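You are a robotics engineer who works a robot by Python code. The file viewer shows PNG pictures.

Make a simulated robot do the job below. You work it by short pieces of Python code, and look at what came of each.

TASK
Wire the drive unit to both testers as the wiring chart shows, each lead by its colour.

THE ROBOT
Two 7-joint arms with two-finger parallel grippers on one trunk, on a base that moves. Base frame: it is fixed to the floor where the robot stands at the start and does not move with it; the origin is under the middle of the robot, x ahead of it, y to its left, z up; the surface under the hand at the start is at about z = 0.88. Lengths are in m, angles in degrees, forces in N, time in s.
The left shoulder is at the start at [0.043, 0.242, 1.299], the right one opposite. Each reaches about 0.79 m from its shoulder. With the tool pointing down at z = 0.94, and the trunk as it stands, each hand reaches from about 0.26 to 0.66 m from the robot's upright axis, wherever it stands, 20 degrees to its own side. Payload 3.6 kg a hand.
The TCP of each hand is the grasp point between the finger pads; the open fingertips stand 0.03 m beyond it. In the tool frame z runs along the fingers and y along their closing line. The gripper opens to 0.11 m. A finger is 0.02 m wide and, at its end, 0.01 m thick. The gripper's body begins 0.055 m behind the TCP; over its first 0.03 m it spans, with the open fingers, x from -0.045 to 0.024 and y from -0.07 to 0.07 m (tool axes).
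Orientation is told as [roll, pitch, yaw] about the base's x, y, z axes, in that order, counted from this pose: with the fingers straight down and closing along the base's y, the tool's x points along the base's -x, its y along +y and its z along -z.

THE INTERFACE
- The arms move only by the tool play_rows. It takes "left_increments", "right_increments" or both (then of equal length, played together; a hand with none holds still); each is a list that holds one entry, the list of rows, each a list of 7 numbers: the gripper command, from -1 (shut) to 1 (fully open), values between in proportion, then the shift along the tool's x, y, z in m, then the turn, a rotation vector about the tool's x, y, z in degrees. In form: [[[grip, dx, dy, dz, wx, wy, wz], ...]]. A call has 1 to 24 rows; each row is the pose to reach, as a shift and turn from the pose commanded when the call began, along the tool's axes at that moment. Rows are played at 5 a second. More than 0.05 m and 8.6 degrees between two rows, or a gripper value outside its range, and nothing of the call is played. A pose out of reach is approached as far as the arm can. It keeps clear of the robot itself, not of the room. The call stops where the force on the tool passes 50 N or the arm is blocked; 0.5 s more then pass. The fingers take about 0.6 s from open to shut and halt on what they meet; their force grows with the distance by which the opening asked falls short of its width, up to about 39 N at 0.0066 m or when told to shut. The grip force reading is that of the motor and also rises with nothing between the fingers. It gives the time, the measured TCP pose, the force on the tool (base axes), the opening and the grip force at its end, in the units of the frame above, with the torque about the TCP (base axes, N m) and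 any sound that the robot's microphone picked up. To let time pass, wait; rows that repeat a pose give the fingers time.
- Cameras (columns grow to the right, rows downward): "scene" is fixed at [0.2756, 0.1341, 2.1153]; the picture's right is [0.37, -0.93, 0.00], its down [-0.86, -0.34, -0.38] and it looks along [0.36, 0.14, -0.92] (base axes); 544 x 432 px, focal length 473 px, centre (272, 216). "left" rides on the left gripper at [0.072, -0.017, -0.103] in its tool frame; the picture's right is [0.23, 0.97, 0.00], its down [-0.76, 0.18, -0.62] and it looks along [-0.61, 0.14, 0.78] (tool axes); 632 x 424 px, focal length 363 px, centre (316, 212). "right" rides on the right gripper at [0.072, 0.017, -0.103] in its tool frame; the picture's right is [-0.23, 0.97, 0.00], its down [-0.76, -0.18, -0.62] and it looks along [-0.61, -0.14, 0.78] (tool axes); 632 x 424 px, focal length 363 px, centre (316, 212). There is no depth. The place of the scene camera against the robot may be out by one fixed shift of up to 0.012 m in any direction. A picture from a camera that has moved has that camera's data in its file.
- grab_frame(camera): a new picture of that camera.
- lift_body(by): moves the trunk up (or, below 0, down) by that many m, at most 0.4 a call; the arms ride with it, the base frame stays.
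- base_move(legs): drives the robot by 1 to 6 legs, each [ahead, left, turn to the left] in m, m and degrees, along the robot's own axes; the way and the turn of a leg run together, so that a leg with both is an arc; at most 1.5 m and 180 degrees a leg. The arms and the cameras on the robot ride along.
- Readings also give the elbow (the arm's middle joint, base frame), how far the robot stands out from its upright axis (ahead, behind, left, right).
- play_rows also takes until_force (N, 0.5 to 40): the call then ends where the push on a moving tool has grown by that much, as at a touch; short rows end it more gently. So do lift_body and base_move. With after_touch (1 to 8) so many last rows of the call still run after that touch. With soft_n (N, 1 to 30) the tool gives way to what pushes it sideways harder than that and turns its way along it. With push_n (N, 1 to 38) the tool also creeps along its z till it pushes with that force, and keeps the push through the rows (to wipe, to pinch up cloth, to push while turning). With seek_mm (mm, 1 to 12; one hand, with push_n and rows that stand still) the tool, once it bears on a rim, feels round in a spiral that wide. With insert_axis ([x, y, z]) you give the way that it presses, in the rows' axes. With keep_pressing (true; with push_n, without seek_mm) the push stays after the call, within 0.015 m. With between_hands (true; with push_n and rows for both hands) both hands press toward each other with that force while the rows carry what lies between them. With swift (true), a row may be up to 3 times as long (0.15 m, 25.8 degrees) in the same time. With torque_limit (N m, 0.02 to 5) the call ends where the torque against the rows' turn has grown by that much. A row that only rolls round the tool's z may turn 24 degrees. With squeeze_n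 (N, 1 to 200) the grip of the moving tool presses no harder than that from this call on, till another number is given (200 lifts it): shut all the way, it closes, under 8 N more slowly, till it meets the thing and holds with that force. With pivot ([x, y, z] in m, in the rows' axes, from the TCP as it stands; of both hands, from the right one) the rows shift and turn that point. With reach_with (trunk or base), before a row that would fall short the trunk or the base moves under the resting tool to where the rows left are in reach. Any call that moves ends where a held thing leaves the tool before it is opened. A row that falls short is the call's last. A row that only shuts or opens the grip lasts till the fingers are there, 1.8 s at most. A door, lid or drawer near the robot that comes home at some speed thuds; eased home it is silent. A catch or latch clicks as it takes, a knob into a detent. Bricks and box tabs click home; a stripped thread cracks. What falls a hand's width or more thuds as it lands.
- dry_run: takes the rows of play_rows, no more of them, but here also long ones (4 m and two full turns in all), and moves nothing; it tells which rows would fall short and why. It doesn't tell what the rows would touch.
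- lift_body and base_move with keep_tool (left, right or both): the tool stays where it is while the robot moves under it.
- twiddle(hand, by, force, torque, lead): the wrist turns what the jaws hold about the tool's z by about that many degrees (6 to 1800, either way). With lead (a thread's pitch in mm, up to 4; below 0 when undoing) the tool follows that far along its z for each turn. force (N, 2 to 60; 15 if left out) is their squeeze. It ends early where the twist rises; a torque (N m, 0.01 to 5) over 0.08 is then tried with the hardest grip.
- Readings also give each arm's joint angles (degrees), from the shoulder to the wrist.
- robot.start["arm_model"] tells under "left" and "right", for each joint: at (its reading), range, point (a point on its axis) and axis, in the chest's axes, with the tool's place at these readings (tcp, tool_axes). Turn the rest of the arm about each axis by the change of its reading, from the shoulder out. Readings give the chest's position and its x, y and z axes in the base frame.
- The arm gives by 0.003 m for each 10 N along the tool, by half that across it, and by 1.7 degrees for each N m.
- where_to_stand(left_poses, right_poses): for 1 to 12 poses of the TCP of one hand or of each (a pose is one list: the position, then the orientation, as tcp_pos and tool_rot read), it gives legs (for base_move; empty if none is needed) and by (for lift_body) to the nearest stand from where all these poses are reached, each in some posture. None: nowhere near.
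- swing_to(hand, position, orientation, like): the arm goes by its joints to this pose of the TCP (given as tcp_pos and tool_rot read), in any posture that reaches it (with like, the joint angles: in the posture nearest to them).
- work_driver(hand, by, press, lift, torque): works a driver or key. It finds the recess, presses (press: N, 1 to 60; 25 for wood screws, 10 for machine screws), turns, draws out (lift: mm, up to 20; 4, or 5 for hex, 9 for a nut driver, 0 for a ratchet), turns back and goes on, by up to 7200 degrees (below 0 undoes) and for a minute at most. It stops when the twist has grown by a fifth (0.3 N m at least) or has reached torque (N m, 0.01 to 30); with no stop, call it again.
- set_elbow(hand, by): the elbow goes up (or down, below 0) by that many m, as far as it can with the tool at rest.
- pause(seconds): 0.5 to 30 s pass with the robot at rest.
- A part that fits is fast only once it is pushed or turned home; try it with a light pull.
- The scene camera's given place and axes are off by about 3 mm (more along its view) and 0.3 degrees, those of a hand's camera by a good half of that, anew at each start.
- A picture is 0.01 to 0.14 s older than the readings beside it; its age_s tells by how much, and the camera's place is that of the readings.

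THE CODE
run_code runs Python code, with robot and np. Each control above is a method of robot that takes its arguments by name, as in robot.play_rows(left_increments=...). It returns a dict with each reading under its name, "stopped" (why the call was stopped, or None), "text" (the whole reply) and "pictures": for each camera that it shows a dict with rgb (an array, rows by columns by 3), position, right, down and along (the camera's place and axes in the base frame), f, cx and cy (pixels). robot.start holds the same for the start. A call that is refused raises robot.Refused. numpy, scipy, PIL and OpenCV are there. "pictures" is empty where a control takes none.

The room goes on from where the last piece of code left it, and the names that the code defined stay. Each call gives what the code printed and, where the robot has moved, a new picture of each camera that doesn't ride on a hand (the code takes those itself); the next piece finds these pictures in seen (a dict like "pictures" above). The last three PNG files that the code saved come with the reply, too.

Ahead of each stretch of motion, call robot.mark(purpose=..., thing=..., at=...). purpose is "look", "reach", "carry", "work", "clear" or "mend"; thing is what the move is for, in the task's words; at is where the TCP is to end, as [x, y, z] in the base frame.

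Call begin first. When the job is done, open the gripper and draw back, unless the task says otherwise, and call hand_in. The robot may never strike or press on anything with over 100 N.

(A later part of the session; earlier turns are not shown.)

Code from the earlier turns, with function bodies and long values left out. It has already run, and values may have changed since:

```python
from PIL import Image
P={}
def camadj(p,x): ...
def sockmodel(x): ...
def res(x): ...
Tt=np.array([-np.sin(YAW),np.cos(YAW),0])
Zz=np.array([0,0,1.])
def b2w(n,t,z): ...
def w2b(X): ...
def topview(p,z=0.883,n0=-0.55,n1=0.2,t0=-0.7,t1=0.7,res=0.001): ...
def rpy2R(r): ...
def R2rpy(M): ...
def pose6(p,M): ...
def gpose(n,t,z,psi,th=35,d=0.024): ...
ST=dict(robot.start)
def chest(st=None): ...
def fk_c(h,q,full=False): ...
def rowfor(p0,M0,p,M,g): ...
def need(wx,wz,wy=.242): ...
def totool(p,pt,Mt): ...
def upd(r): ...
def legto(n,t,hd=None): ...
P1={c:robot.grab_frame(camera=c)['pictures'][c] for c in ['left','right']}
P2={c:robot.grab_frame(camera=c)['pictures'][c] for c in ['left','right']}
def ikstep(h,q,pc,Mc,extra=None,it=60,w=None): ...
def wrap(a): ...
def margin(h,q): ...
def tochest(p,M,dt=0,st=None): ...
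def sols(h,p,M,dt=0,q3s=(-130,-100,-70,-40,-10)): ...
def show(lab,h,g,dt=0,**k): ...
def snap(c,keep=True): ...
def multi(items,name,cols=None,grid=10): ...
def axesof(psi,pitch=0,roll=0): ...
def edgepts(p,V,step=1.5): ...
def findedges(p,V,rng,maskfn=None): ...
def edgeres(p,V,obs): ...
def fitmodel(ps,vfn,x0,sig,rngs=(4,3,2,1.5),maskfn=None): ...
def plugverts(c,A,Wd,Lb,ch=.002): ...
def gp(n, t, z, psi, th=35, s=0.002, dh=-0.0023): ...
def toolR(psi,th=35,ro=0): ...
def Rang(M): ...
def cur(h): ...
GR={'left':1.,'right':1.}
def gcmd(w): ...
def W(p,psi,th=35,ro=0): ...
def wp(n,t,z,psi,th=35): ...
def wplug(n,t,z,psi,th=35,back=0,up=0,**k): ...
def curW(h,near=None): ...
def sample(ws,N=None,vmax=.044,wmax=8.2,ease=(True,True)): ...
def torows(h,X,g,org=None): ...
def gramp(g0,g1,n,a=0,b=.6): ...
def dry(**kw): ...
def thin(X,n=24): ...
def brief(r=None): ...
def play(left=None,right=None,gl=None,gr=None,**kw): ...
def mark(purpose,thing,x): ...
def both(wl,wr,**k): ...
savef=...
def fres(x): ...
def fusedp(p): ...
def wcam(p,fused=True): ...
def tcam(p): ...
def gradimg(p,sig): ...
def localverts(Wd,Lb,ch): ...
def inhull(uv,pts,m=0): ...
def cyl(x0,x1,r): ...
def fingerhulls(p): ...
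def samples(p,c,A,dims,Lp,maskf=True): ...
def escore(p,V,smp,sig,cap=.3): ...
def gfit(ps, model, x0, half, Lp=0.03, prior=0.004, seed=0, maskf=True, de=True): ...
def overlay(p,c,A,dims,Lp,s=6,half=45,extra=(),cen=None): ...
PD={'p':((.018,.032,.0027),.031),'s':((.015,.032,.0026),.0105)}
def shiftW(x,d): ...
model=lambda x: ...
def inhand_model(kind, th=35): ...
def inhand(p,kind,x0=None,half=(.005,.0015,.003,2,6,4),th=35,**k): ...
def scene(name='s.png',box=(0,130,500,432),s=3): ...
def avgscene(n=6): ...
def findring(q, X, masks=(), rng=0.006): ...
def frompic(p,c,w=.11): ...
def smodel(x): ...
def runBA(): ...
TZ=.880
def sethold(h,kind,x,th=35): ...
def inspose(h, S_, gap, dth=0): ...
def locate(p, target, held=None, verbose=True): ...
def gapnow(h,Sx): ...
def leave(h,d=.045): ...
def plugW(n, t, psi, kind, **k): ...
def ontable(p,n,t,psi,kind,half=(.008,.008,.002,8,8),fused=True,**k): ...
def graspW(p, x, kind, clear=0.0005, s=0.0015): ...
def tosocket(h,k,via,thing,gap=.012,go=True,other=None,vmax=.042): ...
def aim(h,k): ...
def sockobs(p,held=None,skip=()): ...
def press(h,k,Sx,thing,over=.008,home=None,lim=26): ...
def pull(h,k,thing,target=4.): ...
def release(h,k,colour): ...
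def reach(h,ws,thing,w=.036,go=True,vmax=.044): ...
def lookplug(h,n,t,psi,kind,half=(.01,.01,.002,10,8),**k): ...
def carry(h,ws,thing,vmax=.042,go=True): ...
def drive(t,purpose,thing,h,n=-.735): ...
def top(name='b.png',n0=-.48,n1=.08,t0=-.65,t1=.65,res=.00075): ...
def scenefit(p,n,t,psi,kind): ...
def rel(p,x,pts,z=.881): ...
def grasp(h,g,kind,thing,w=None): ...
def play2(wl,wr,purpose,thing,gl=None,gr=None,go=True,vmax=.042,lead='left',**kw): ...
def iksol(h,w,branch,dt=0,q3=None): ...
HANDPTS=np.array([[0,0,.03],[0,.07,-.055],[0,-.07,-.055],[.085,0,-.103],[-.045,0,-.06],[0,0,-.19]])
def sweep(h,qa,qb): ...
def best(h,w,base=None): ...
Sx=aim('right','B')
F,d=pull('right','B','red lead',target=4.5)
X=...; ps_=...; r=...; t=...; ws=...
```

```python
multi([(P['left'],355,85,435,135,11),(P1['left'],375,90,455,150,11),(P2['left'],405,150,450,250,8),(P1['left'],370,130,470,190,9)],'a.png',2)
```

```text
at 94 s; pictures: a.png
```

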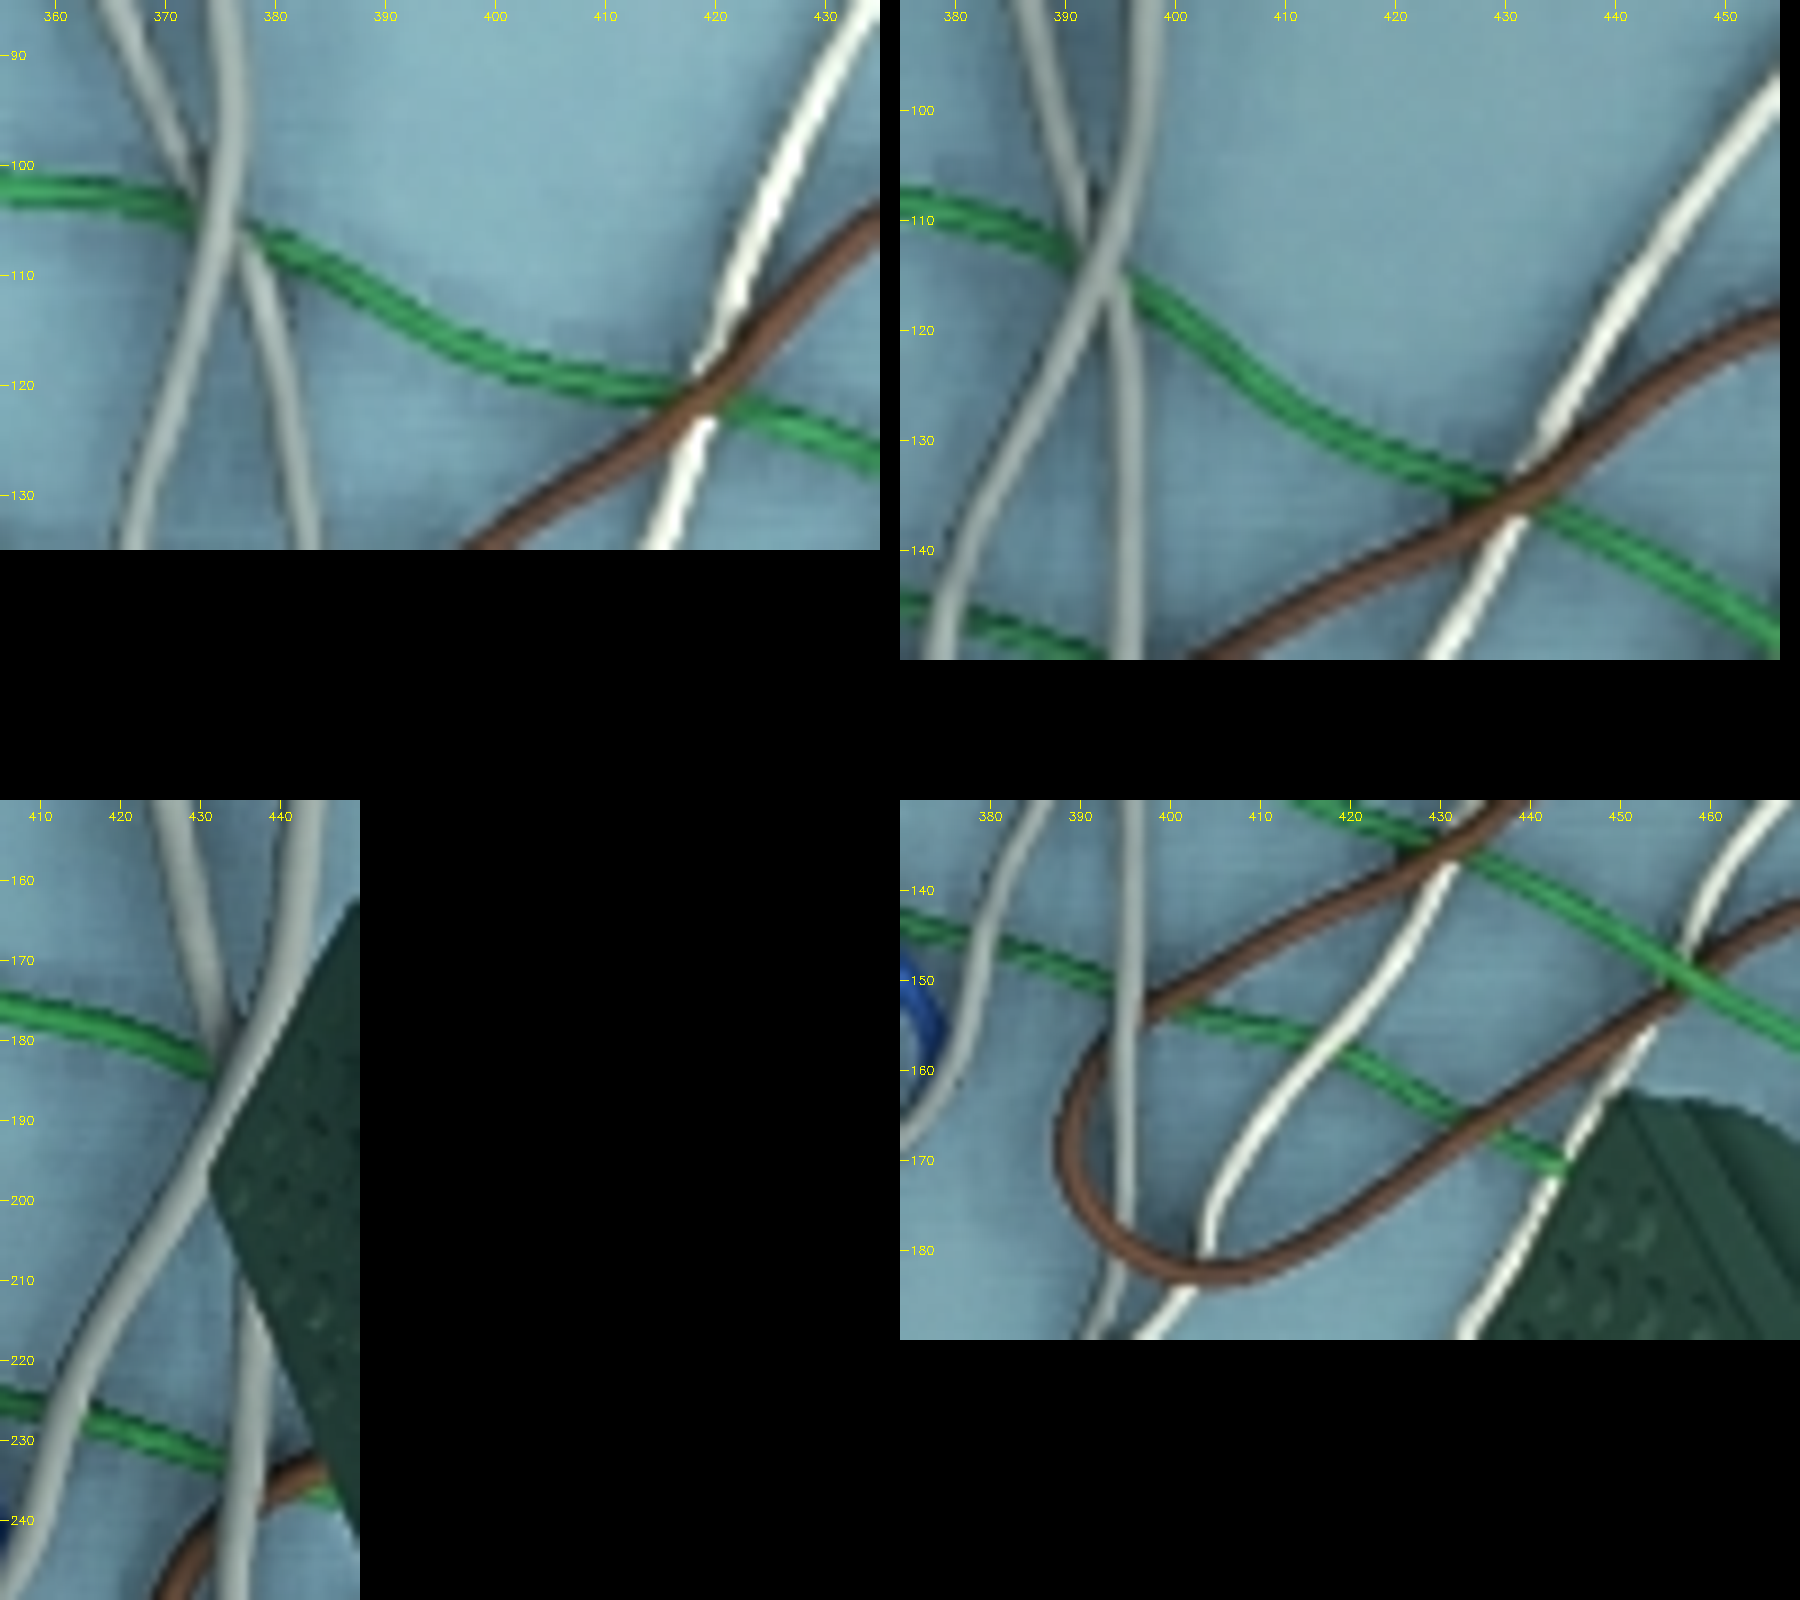

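```python
def sweep(h,qa,qb):
    cp,cR=chest();out=[]
    for s in np.linspace(0,1,9):
        p,M,pts,ax=fk_c(h,qa+(qb-qa)*s,True);Pw=w2b(cp+(p+HANDPTS@M.T)@cR.T)
        print('%.2f'%s,'tip',np.round(Pw[0],2),'max n %.2f min z %.2f t %.2f..%.2f'%(Pw[:,0].max(),Pw[:,2].min(),Pw[:,1].min(),Pw[:,1].max()),'elb',np.round(w2b(cp+cR@pts[3]),2))
wbL=wp(-.29,.62,1.15,100);qbL=iksol('left',wbL,'+');print(qbL);sweep('left',np.array(ST['left_joint angles']),qbL)
xg=scenefit(ps_,-.184,.45,76,'s')
wbR=plugW(xg[0],xg[1],xg[3],'s',back=.07,up=.06);qbR=iksol('right',wbR,'-',q3=(-105,-95,-85));print(qbR);sweep('right',np.array(ST['right_joint angles']),qbR)
print(best('left',plugW(-.355,.508,142,'p')));print(best('left',wplug(-.016,.366,.94,0)));print(best('left',plugW(-.145,.44,78,'s')))
```

```text
[ 153.5179   28.5857 -125.      103.6035 -117.6206  142.3602  -81.1123]
0.00 tip [-0.22  0.65  1.1 ] max n -0.22 min z 1.10 t 0.57..0.71 elb [-0.5   0.86  1.26]
0.12 tip [-0.14  0.59  1.16] max n -0.14 min z 1.16 t 0.53..0.66 elb [-0.49  0.85  1.27]
0.25 tip [-0.13  0.5   1.24] max n -0.13 min z 1.19 t 0.48..0.60 elb [-0.48  0.83  1.28]
0.38 tip [-0.17  0.41  1.28] max n -0.17 min z 1.22 t 0.41..0.58 elb [-0.47  0.82  1.29]
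0.50 tip [-0.25  0.36  1.24] max n -0.20 min z 1.19 t 0.36..0.57 elb [-0.47  0.8   1.3 ]
0.62 tip [-0.3   0.39  1.15] max n -0.22 min z 1.15 t 0.39..0.56 elb [-0.46  0.79  1.32]
0.75 tip [-0.31  0.47  1.09] max n -0.24 min z 1.09 t 0.44..0.54 elb [-0.46  0.77  1.33]
0.88 tip [-0.3   0.57  1.09] max n -0.22 min z 1.09 t 0.46..0.60 elb [-0.45  0.75  1.34]
1.00 tip [-0.29  0.64  1.13] max n -0.22 min z 1.13 t 0.49..0.64 elb [-0.45  0.74  1.35]
scene fit [-0.1863  0.4443  0.8875 75.9093 -0.0392] 0.659416383565195
[105.0213  25.0927 -85.      96.9231 116.2183 -71.9532  16.0829]
0.00 tip [-0.23  0.13  1.11] max n -0.23 min z 1.11 t 0.06..0.20 elb [-0.5  -0.12  1.27]
0.12 tip [-0.27  0.23  1.09] max n -0.26 min z 1.09 t 0.14..0.26 elb [-0.48 -0.11  1.27]
0.25 tip [-0.3   0.33  1.13] max n -0.27 min z 1.13 t 0.16..0.33 elb [-0.45 -0.09  1.26]
0.38 tip [-0.29  0.39  1.19] max n -0.23 min z 1.18 t 0.18..0.39 elb [-0.43 -0.08  1.25]
0.50 tip [-0.24  0.42  1.24] max n -0.19 min z 1.20 t 0.20..0.42 elb [-0.4  -0.06  1.24]
0.62 tip [-0.16  0.42  1.24] max n -0.16 min z 1.18 t 0.22..0.42 elb [-0.38 -0.04  1.22]
0.75 tip [-0.11  0.41  1.18] max n -0.11 min z 1.13 t 0.24..0.41 elb [-0.37 -0.02  1.2 ]
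0.88 tip [-0.12  0.4   1.08] max n -0.11 min z 1.08 t 0.25..0.40 elb [-0.35 -0.    1.18]
1.00 tip [-0.2   0.41  1.  ] max n -0.14 min z 1.00 t 0.26..0.41 elb [-0.34  0.02  1.15]
+  35 [ 104   22 -105  102 -114  129   -5] | -   6 [ 116   17 -120  102  158 -111 -109]
+  23 [ 108    1 -105   58 -129   74 -135] | -  24 [100   2 -90  58  83 -84  86]
+  14 [ 110   -8 -120   58 -128  118  -79] | -   8 [  94   -4  -90   58  120 -148 -164]
at 94 s; pictures: none, as the robot has not moved
```

```python
def swing(h,w,q,thing,purpose='reach'):
    mark(purpose,thing,w)
    r=upd(robot.swing_to(hand=h,position=[float(v) for v in w[:3]],orientation=[float(v) for v in R2rpy(toolR(*w[3:]))],like=[float(v) for v in q]));brief(r);return r
r=swing('left',wbL,qbL,'brown lead')
if not r['stopped']:
    r=swing('right',wbR,qbR,'green lead')
    pr=snap('right');savef(pr,'r.png',2);ps_=scene()
```

```text
left tcp [-0.2897  0.6201  1.1505] ang [100.3  34.9  -0.1] F [-0.2  0.7 -0.8] w 0.0338 gf 0.0 q [ 153   29 -124  104 -119  144  -82] elb [-0.45  0.74  1.34]
right tcp [-0.2516  0.1292  1.1308] ang [-0.2 35.  -0.2] F [-0.3  0.8  0.3] w 0.0339 gf 0.1 q [ 151   57 -112  128 -118   93 -138] elb [-0.5  -0.13  1.27]
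t 99.6 base [-0.7291  0.3679] 8.5 chest z 1.1331
left tcp [-0.2899  0.6201  1.1502] ang [100.3  34.9   0. ] F [-0.3 -0.3 -0.8] w 0.0338 gf 0.0 q [ 153   29 -124  104 -119  144  -82] elb [-0.45  0.74  1.34]
right tcp [-0.2003  0.39    1.0289] ang [75.9 34.9  0.2] F [-0.1  0.6  0.7] w 0.0339 gf 0.0 q [105  25 -84  97 116 -73  17] elb [-0.34  0.02  1.15]
t 104.5 base [-0.7291  0.3679] 8.5 chest z 1.1336
at 104 s; pictures: scene, r.png, s.png
```

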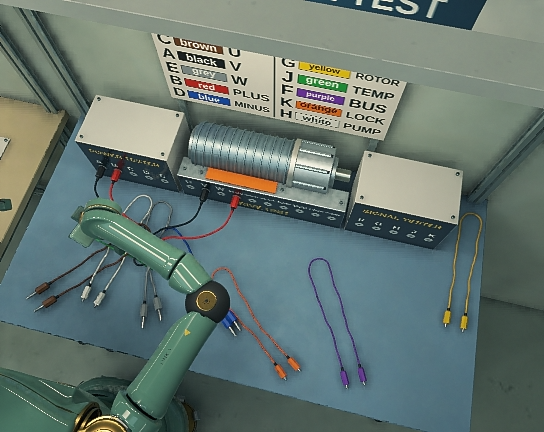

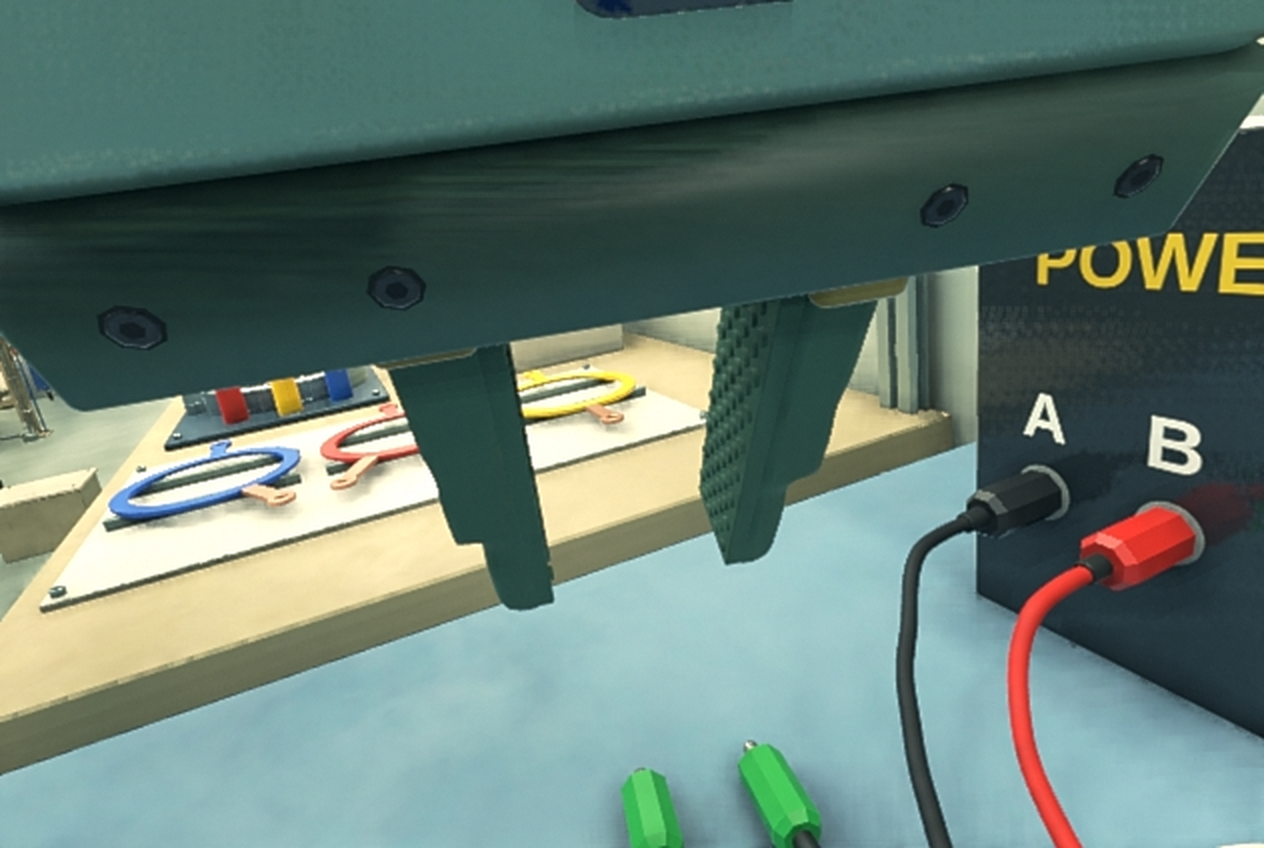

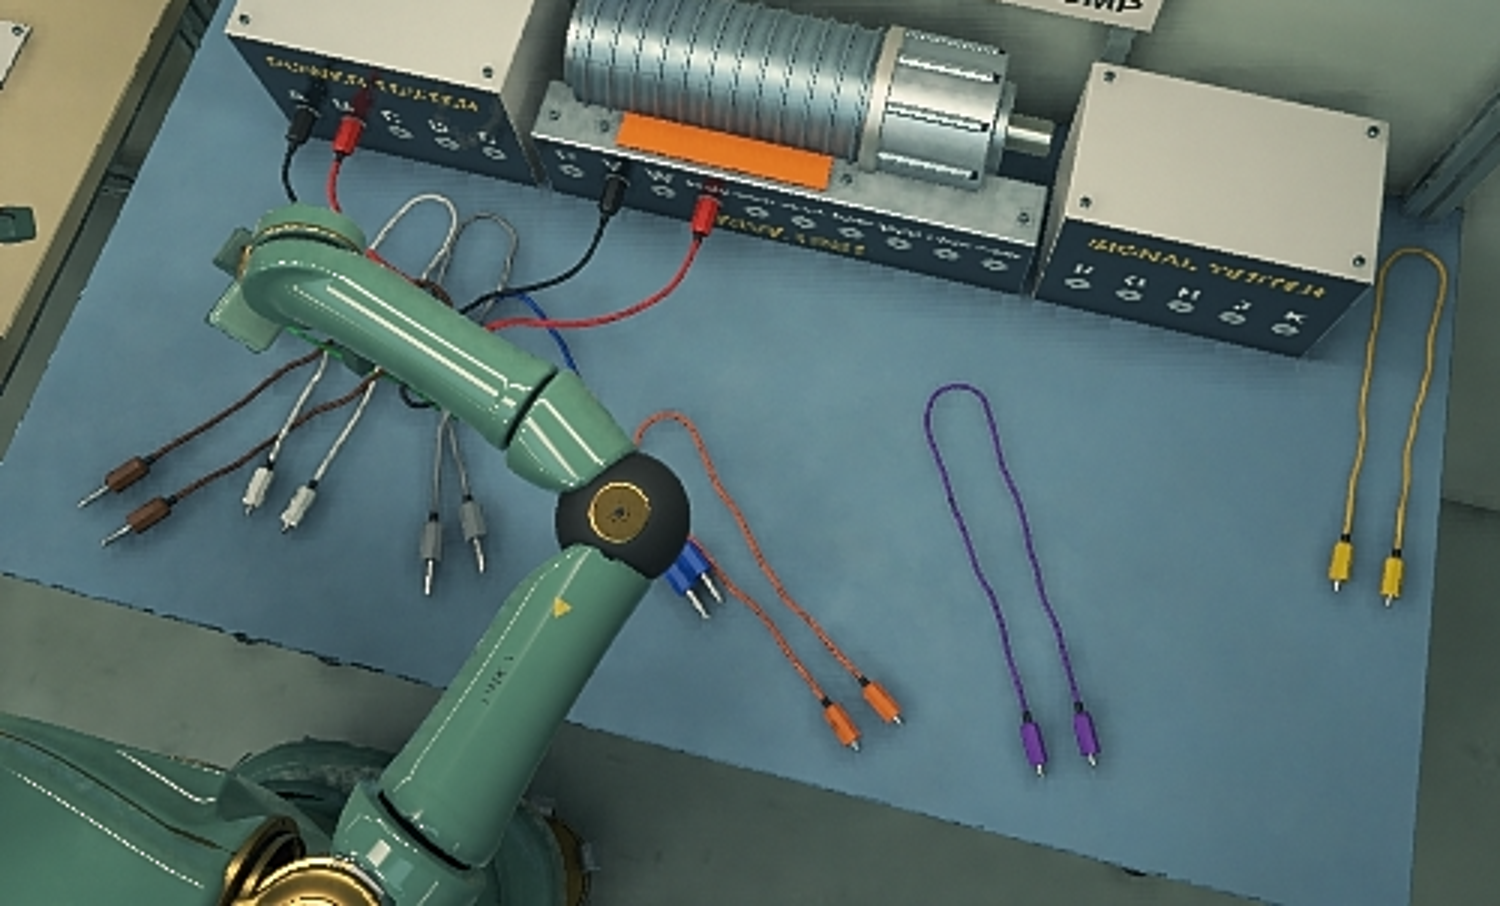

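```python
pre=plugW(xg[0],xg[1]+.003,xg[3],'s',back=.035)
if reach('right',[curW('right'),pre],'green lead',w=.03,vmax=.03):
    p=snap('right');q=wcam(p);ims=[]
    for n,t,ps in [(xg[0],xg[1]+.003,xg[3]),(-.146,.438,78)]:
        m=lambda x:(b2w(x[0],x[1],.879+x[4]/2),axesof(x[2],0,x[3]),(x[4],x[5],.0026))
        xx,e=gfit([q],m,[n,t,ps,0,.015,.032],[.008,.01,8,8,.002,.002]);print(xx,e);ims.append(overlay(q,*m(xx),.0105,6,55)[::-1,::-1])
    multi(ims,'b.png');savef(p,'r.png',2)
```

```text
5 every row is in reach
  > right joints allow a turn about the tool's z of: [210.0, -190.0]
left tcp [-0.29    0.6202  1.1504] ang [100.3  34.9  -0.1] F [ 0.1  0.1 -0.1] w 0.0338 gf 0.1 q [ 153   29 -124  104 -119  144  -82] elb [-0.45  0.74  1.34]
right tcp [-0.1947  0.414   0.939 ] ang [76.  34.9  0.2] F [-0.1  0.9  0.2] w 0.0307 gf 0.0 q [ 95  21 -87  94 104 -65  14] elb [-0.34  0.04  1.1 ]
t 105.9 base [-0.7291  0.3679] 8.5 chest z 1.1333
[-0.1862  0.448  74.2519 -0.4551  0.0144  0.0305] 0.5420774264278564
[-0.1476  0.4356 79.2145  0.5589  0.0149  0.0318] 0.5896032012752579
at 106 s; pictures: scene, b.png, r.png
```

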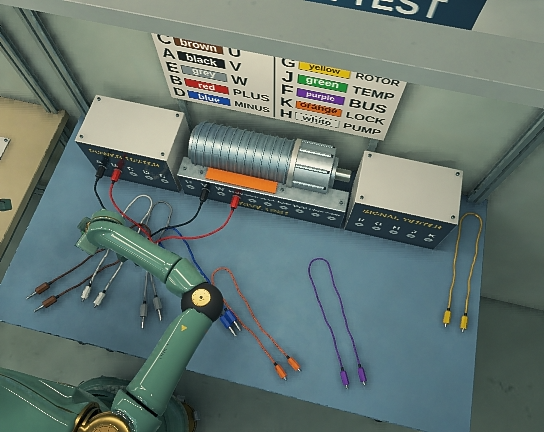

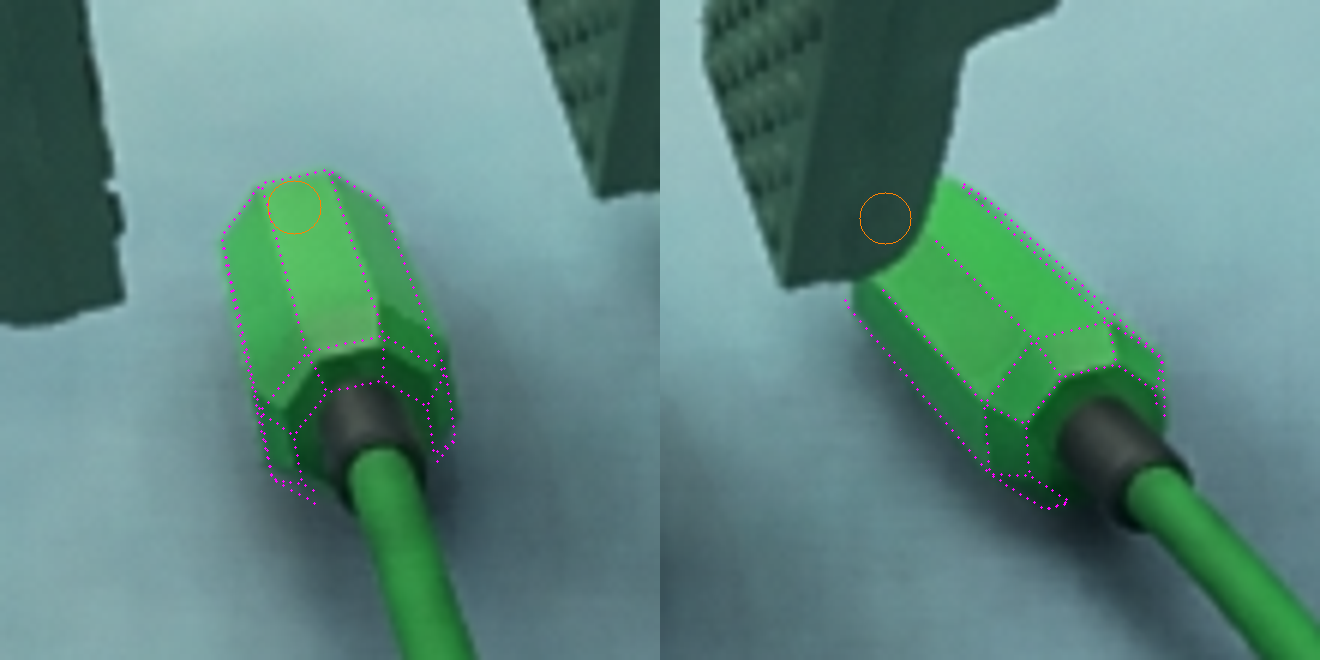

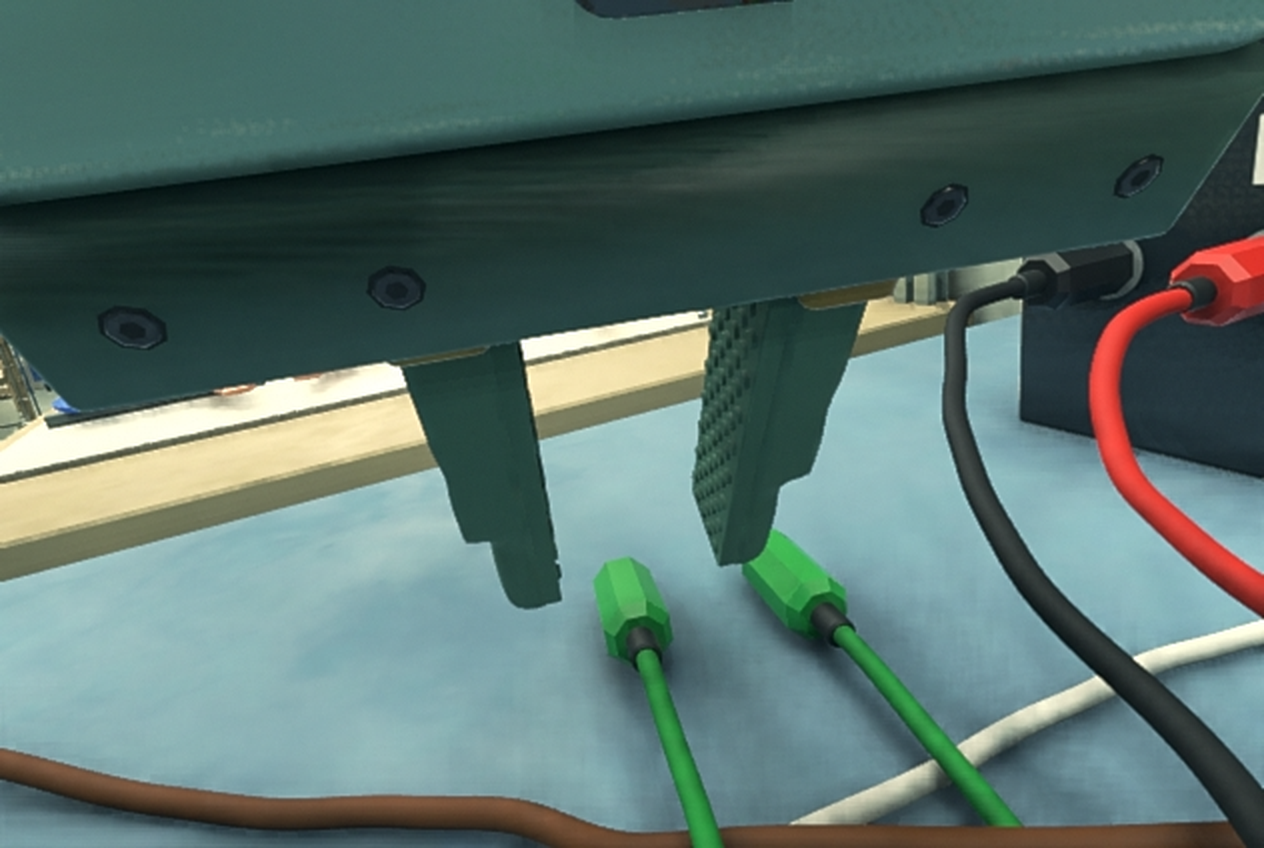

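```python
def ontable(p,n,t,psi,kind,half=(.008,.008,.002,8,8),fused=True,pitch=7,**k):
    q=wcam(p,fused) if p['cam']!='scene' else p;dims=PD[kind][0]
    if p['cam']=='scene': pitch=.1
    m=lambda x:(b2w(x[0],x[1],x[2]+abs(np.sin(np.radians(x[5])))*.015),axesof(x[3],x[5],x[4]),dims)
    x,e=max([gfit([q],m,[n,t,TZ-.001+dims[0]/2,psi,0,0],list(half)+[pitch],seed=s,**k) for s in range(3)],key=lambda a:a[1])
    return x,e,overlay(q,*m(x),PD[kind][1],6,55)
x,e,i1=ontable(p,-.186,.448,75,'s');print(x,e)
x2,e,i2=ontable(p,-.1476,.4356,79,'s');print(x2,e)
multi([i1[::-1,::-1],i2[::-1,::-1]],'b.png')
```

```text
[-0.1864  0.447   0.8857 74.2366 -1.7618 -6.92  ] 0.5833213993209262
[-0.1475  0.4357  0.8862 79.0688  0.7713 -0.3458] 0.5900130081810413
at 106 s; pictures: b.png
```

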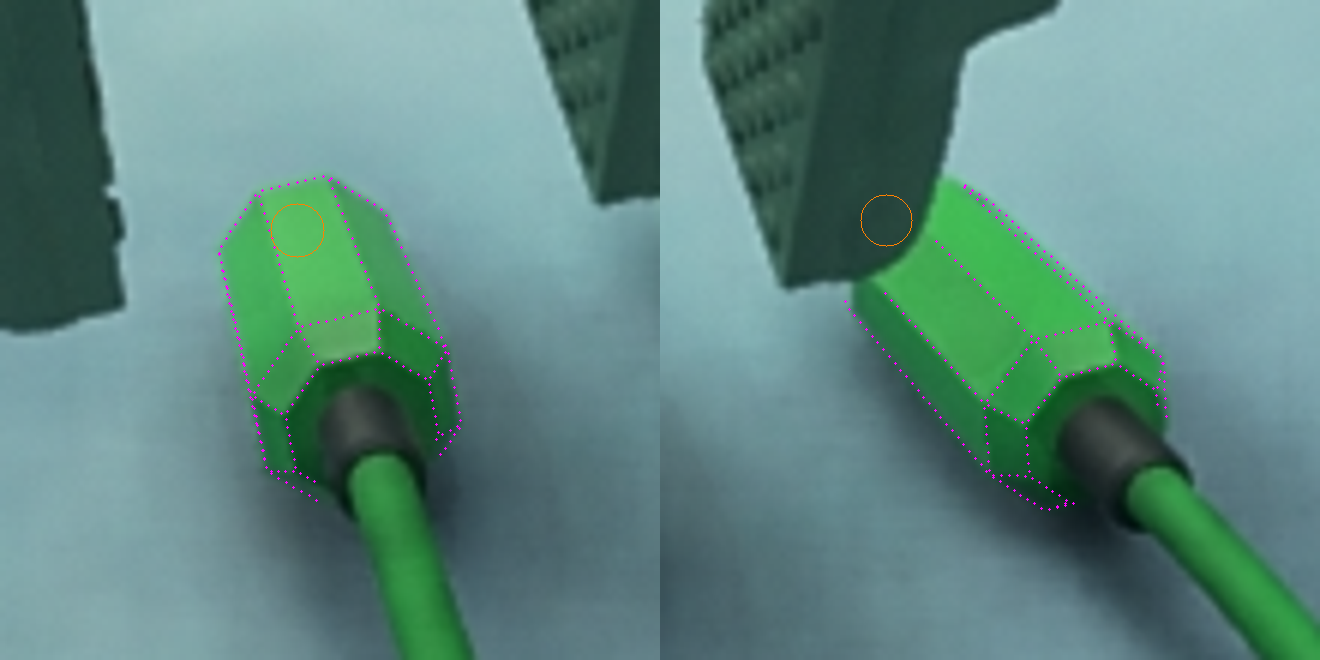

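```python
def view2(p,im,name='a.png'):
    a=np.array(Image.fromarray(p['rgb']).resize((984,660),Image.LANCZOS))[::-1,::-1]
    Image.fromarray(np.hstack([a,im[::-1,::-1]])).save(name)
def grasp(h,p,x,kind,thing,w=None,side=0,s=.001):
    g=shiftW(graspW(p,x,kind,clear=0,s=s),axesof(x[3])[:,1]*side)
    mark('reach',thing,g)
    X=np.vstack([sample([curW(h,g[3]),shiftW(g,Zz*.0045)],vmax=.009,ease=(False,False)),[shiftW(g,Zz*z) for z in (.0025,.001,-.0005,-.002,-.0035,-.005)]])
    r=play(**{h:X,'g'+h[0]:GR[h] if w is None else gcmd(w)},until_force=2.5)
    F=np.array(ST[h+'_ft_force']);dz=ST[h+'_tcp_pos'][2]-g[2];print('down: F',F,'z',ST[h+'_tcp_pos'][2],'above aim %.4f'%dz,r['stopped'] and r['stopped'][:20])
    if dz>.003: brief(r);lookplug(h,*x[[0,1,3]],kind);return False
    r=play(**{h:[shiftW(curW(h),Zz*(.0002+.0002*max(F[2],0)))],'g'+h[0]:-1});brief(r)
    p2=snap(h);p0=x[5] if len(x)>5 and abs(x[5])>1.5 else 0.
    x0=np.array([-.002,0,(.0024 if kind=='p' else .001)+abs(np.sin(np.radians(p0)))*.015,0,p0,x[4]*.5])
    xx,e,im=inhand(p2,kind,x0=x0);print('in hand',xx,e)
    xx[3]=0
    if abs(xx[4]-p0)<1.5: xx[4]=.5*(xx[4]+p0)
    sethold(h,kind,xx);view2(p2,im)
    return PD[kind][0][0]-.0022<ST[h+'_gripper_width']<PD[kind][0][0]+.0003
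ok=grasp('right',p,x,'s','green lead',w=.027);print(ok)
```

```text
down: F [ 1.  -0.3  0.4] z 0.9107 above aim 0.0010 stopped in row 9 (ri
  > right joints allow a turn about the tool's z of: [210.0, -190.0]
left tcp [-0.29    0.6201  1.1504] ang [100.3  34.9  -0.1] F [ 0.4  0.4 -0.2] w 0.0338 gf 0.0 q [ 153   29 -124  104 -119  144  -82] elb [-0.45  0.74  1.34]
right tcp [-0.1914  0.4321  0.9111] ang [74.2 35.3 -0.3] F [-1.1  0.5 -0.1] w 0.0141 gf 38.5 q [ 92  18 -89  91  98 -62  16] elb [-0.33  0.06  1.08]
t 109.2 base [-0.7291  0.3679] 8.5 chest z 1.1333
in hand [-0.0021  0.0001  0.003   0.438  -6.9466 -0.8218] 0.5145184235158113
True
at 109 s; pictures: scene, a.png
```

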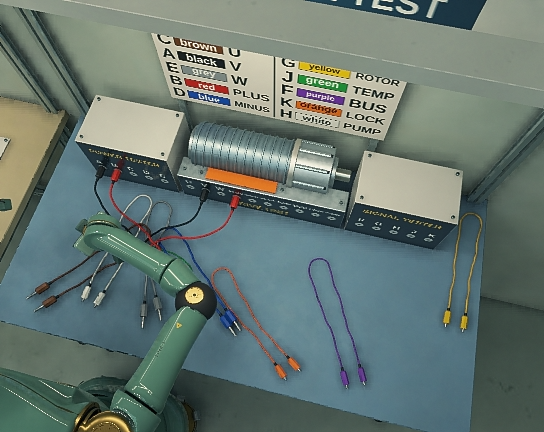

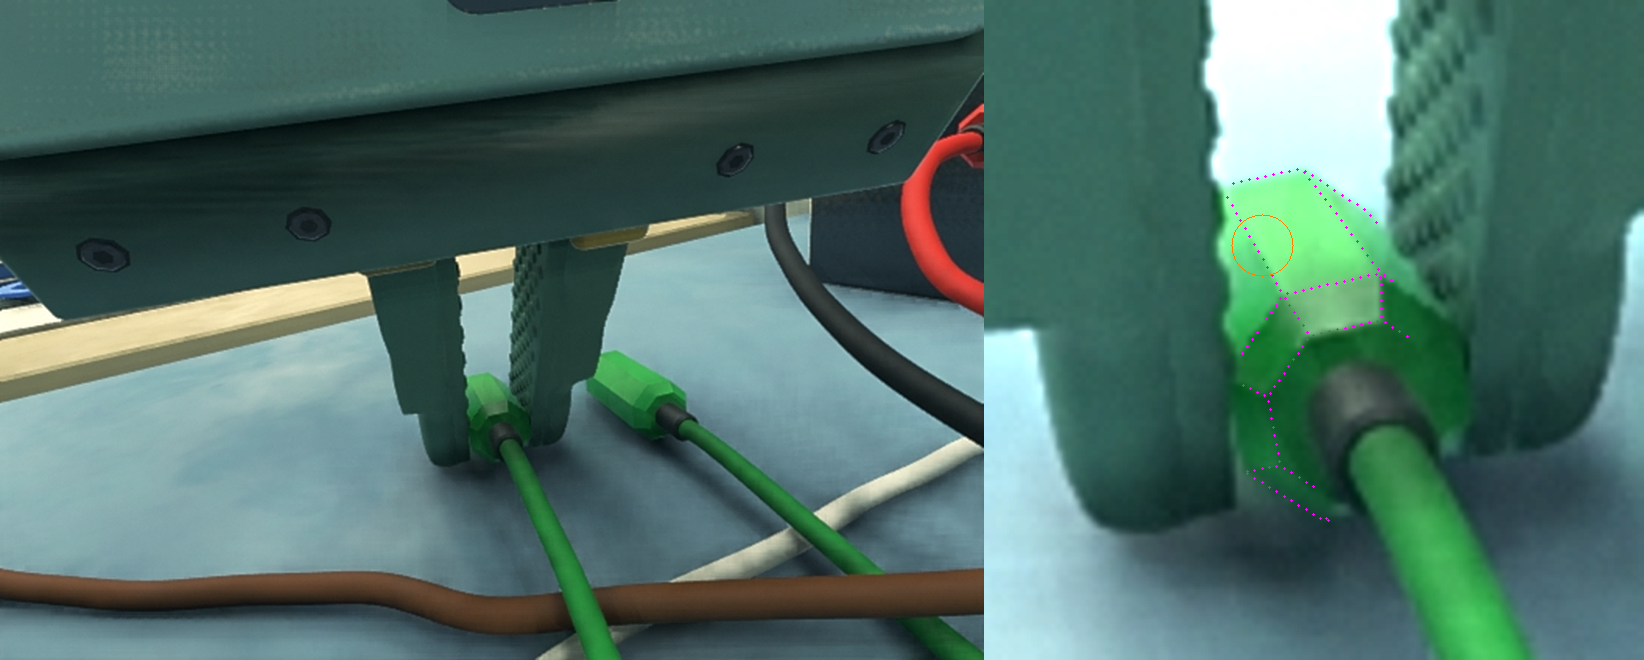

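```python
c0=curW('right');d=axesof(82)[:,0]
ws=[c0,shiftW(c0,Zz*.02+d*.025),shiftW(c0,Zz*.05+d*.14)];ws[2][3]=88
X=sample(ws,vmax=.025);print(len(X),dry(right=X))
mark('work','green lead, draw out of the heap',X[-1]);r=play(right=X);brief(r)
ps_=avgscene();Image.fromarray(topview(ps_,n0=-.48,n1=.08,t0=-.25,t1=.62,res=.0005)).save('b.png');savef(snap('right'),'r.png',1.5)
```

```text
8 every row is in reach
  > right joints allow a turn about the tool's z of: [200.0, -160.0]
left tcp [-0.29    0.6201  1.1503] ang [100.3  34.9  -0.1] F [ 0.6 -0.2 -1.2] w 0.0338 gf 0.0 q [ 153   29 -124  104 -119  144  -82] elb [-0.45  0.74  1.34]
right tcp [-0.1711  0.5697  0.9599] ang [87.9 35.3 -0.2] F [ 0.4  0.  -1.4] w 0.0141 gf 38.8 q [ 94 -12 -79  50 114 -75  -9] elb [-0.34  0.22  1.1 ]
t 111.8 base [-0.7291  0.3679] 8.5 chest z 1.1333
at 112 s; pictures: scene, b.png, r.png
```

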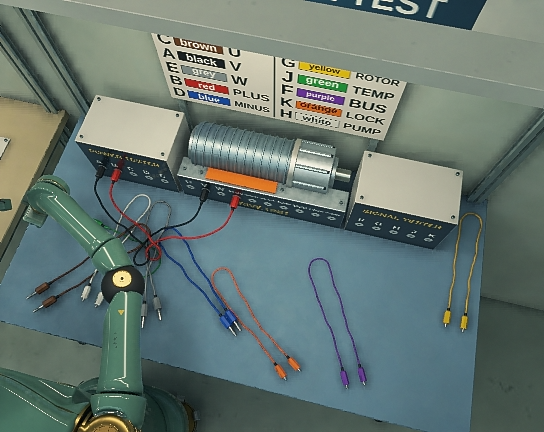

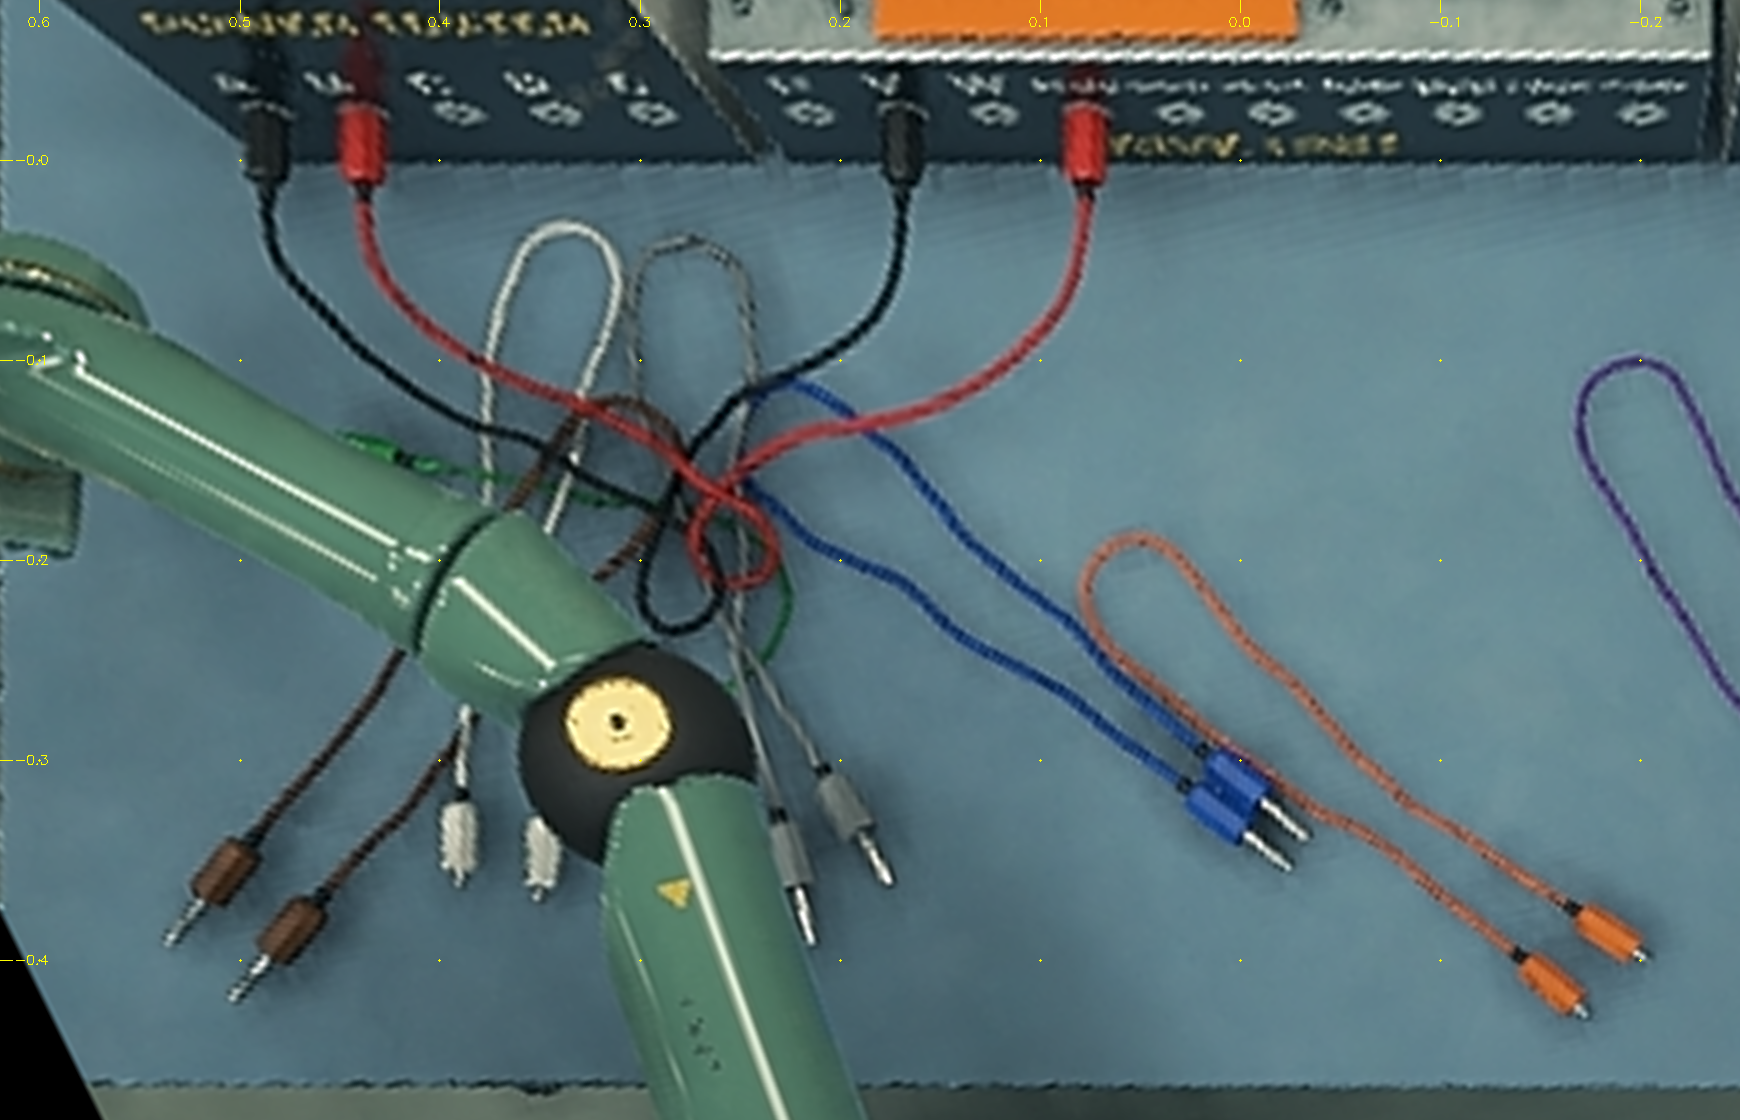

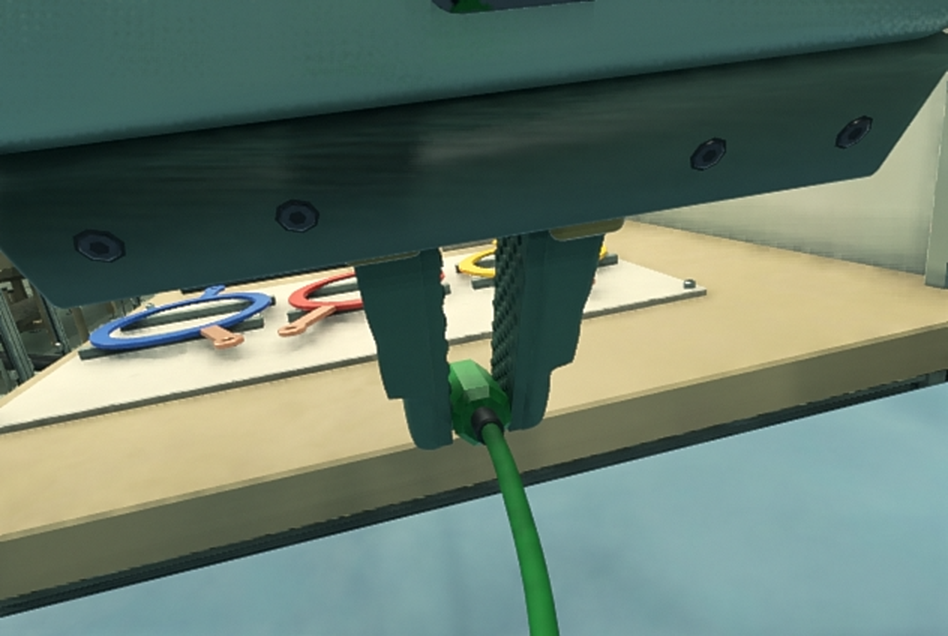

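```python
def stagger(XA,XB,delay):
    n=max(len(XA),len(XB)+delay)
    A=np.vstack([XA]+[XA[-1]]*(n-len(XA)));return A,n
def overlap(hA,wsA,hB,wsB,delay,purpose,thing,gB=None,gA=None,go=True,lead=None,vmax=.042):
    XA=sample(wsA,vmax=vmax);XB=sample(wsB,vmax=vmax);n=max(len(XA),len(XB)+delay)
    XA=np.vstack([XA]+[XA[-1]]*(n-len(XA)));XB=np.vstack([np.array(wsB[0])[None]]*delay+[XB]+[XB[-1][None]]*(n-len(XB)-delay))
    t=dry(**{hA:thin(XA),hB:thin(XB)});print(n,t)
    if 'every' not in t or not go: return False
    GA=gramp(GR[hA],GR[hA] if gA is None else gcmd(gA),n,.3,.6);GB=gramp(GR[hB],GR[hB] if gB is None else gcmd(gB),n,.5,.8)
    mark(purpose,thing,(XA if lead==hA else XB)[-1])
    for sl in ([slice(None)] if n<=24 else [slice(0,n//2),slice(n//2,None)]):
        r=play(**{hA:XA[sl],hB:XB[sl],'g'+hA[0]:GA[sl],'g'+hB[0]:GB[sl]})
        if r['stopped']: break
    brief(r);return not r['stopped']
xb2=scenefit(ps_,-.356,.507,142,'p')
pre=plugW(xb2[0],xb2[1],xb2[3],'p',back=.04)
wr=[curW('right'),wplug(-.24,.48,1.01,92),wplug(-.32,.35,1.03,96),wplug(-.33,.22,1.0,98)]
wl=[curW('left'),shiftW(pre,Zz*.07+Tt*.025),pre]
if overlap('right',wr,'left',wl,7,'reach','brown lead',gB=.034):
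    p,x,e=lookplug('left',xb2[0],xb2[1],xb2[3],'p')
    ps_=avgscene();Image.fromarray(topview(ps_,n0=-.48,n1=.08,t0=-.25,t1=.62,res=.0006)).save('b.png');savef(snap('right'),'r.png',1.5)
```

```text
scene fit [ -0.3557   0.5038   0.888  142.677    0.0552   0.0009] 0.6820935990451592
17 every row is in reach
  > left joints allow a turn about the tool's z of: [160.0, -200.0]
  > right joints allow a turn about the tool's z of: [220.0, -210.0]
left tcp [-0.324   0.4794  0.9436] ang [142.7  35.    0.1] F [-0.  -0.2 -0.1] w 0.0338 gf 0.0 q [ 110   18 -107   96 -108  129   -8] elb [-0.33  0.68  1.17]
right tcp [-0.3286  0.207   1.0244] ang [97.7 34.8  0.1] F [-0.5  0.5 -0.5] w 0.0141 gf 39.1 q [ 94  63 -71 126 140 -87 -10] elb [-0.46 -0.14  1.12]
t 115.7 base [-0.7291  0.3679] 8.5 chest z 1.1363
plug [ -0.3587   0.5061   0.8874 141.1339   0.6658  -0.0112] 0.5891495244256875
at 116 s; pictures: scene, a.png, b.png, r.png
```

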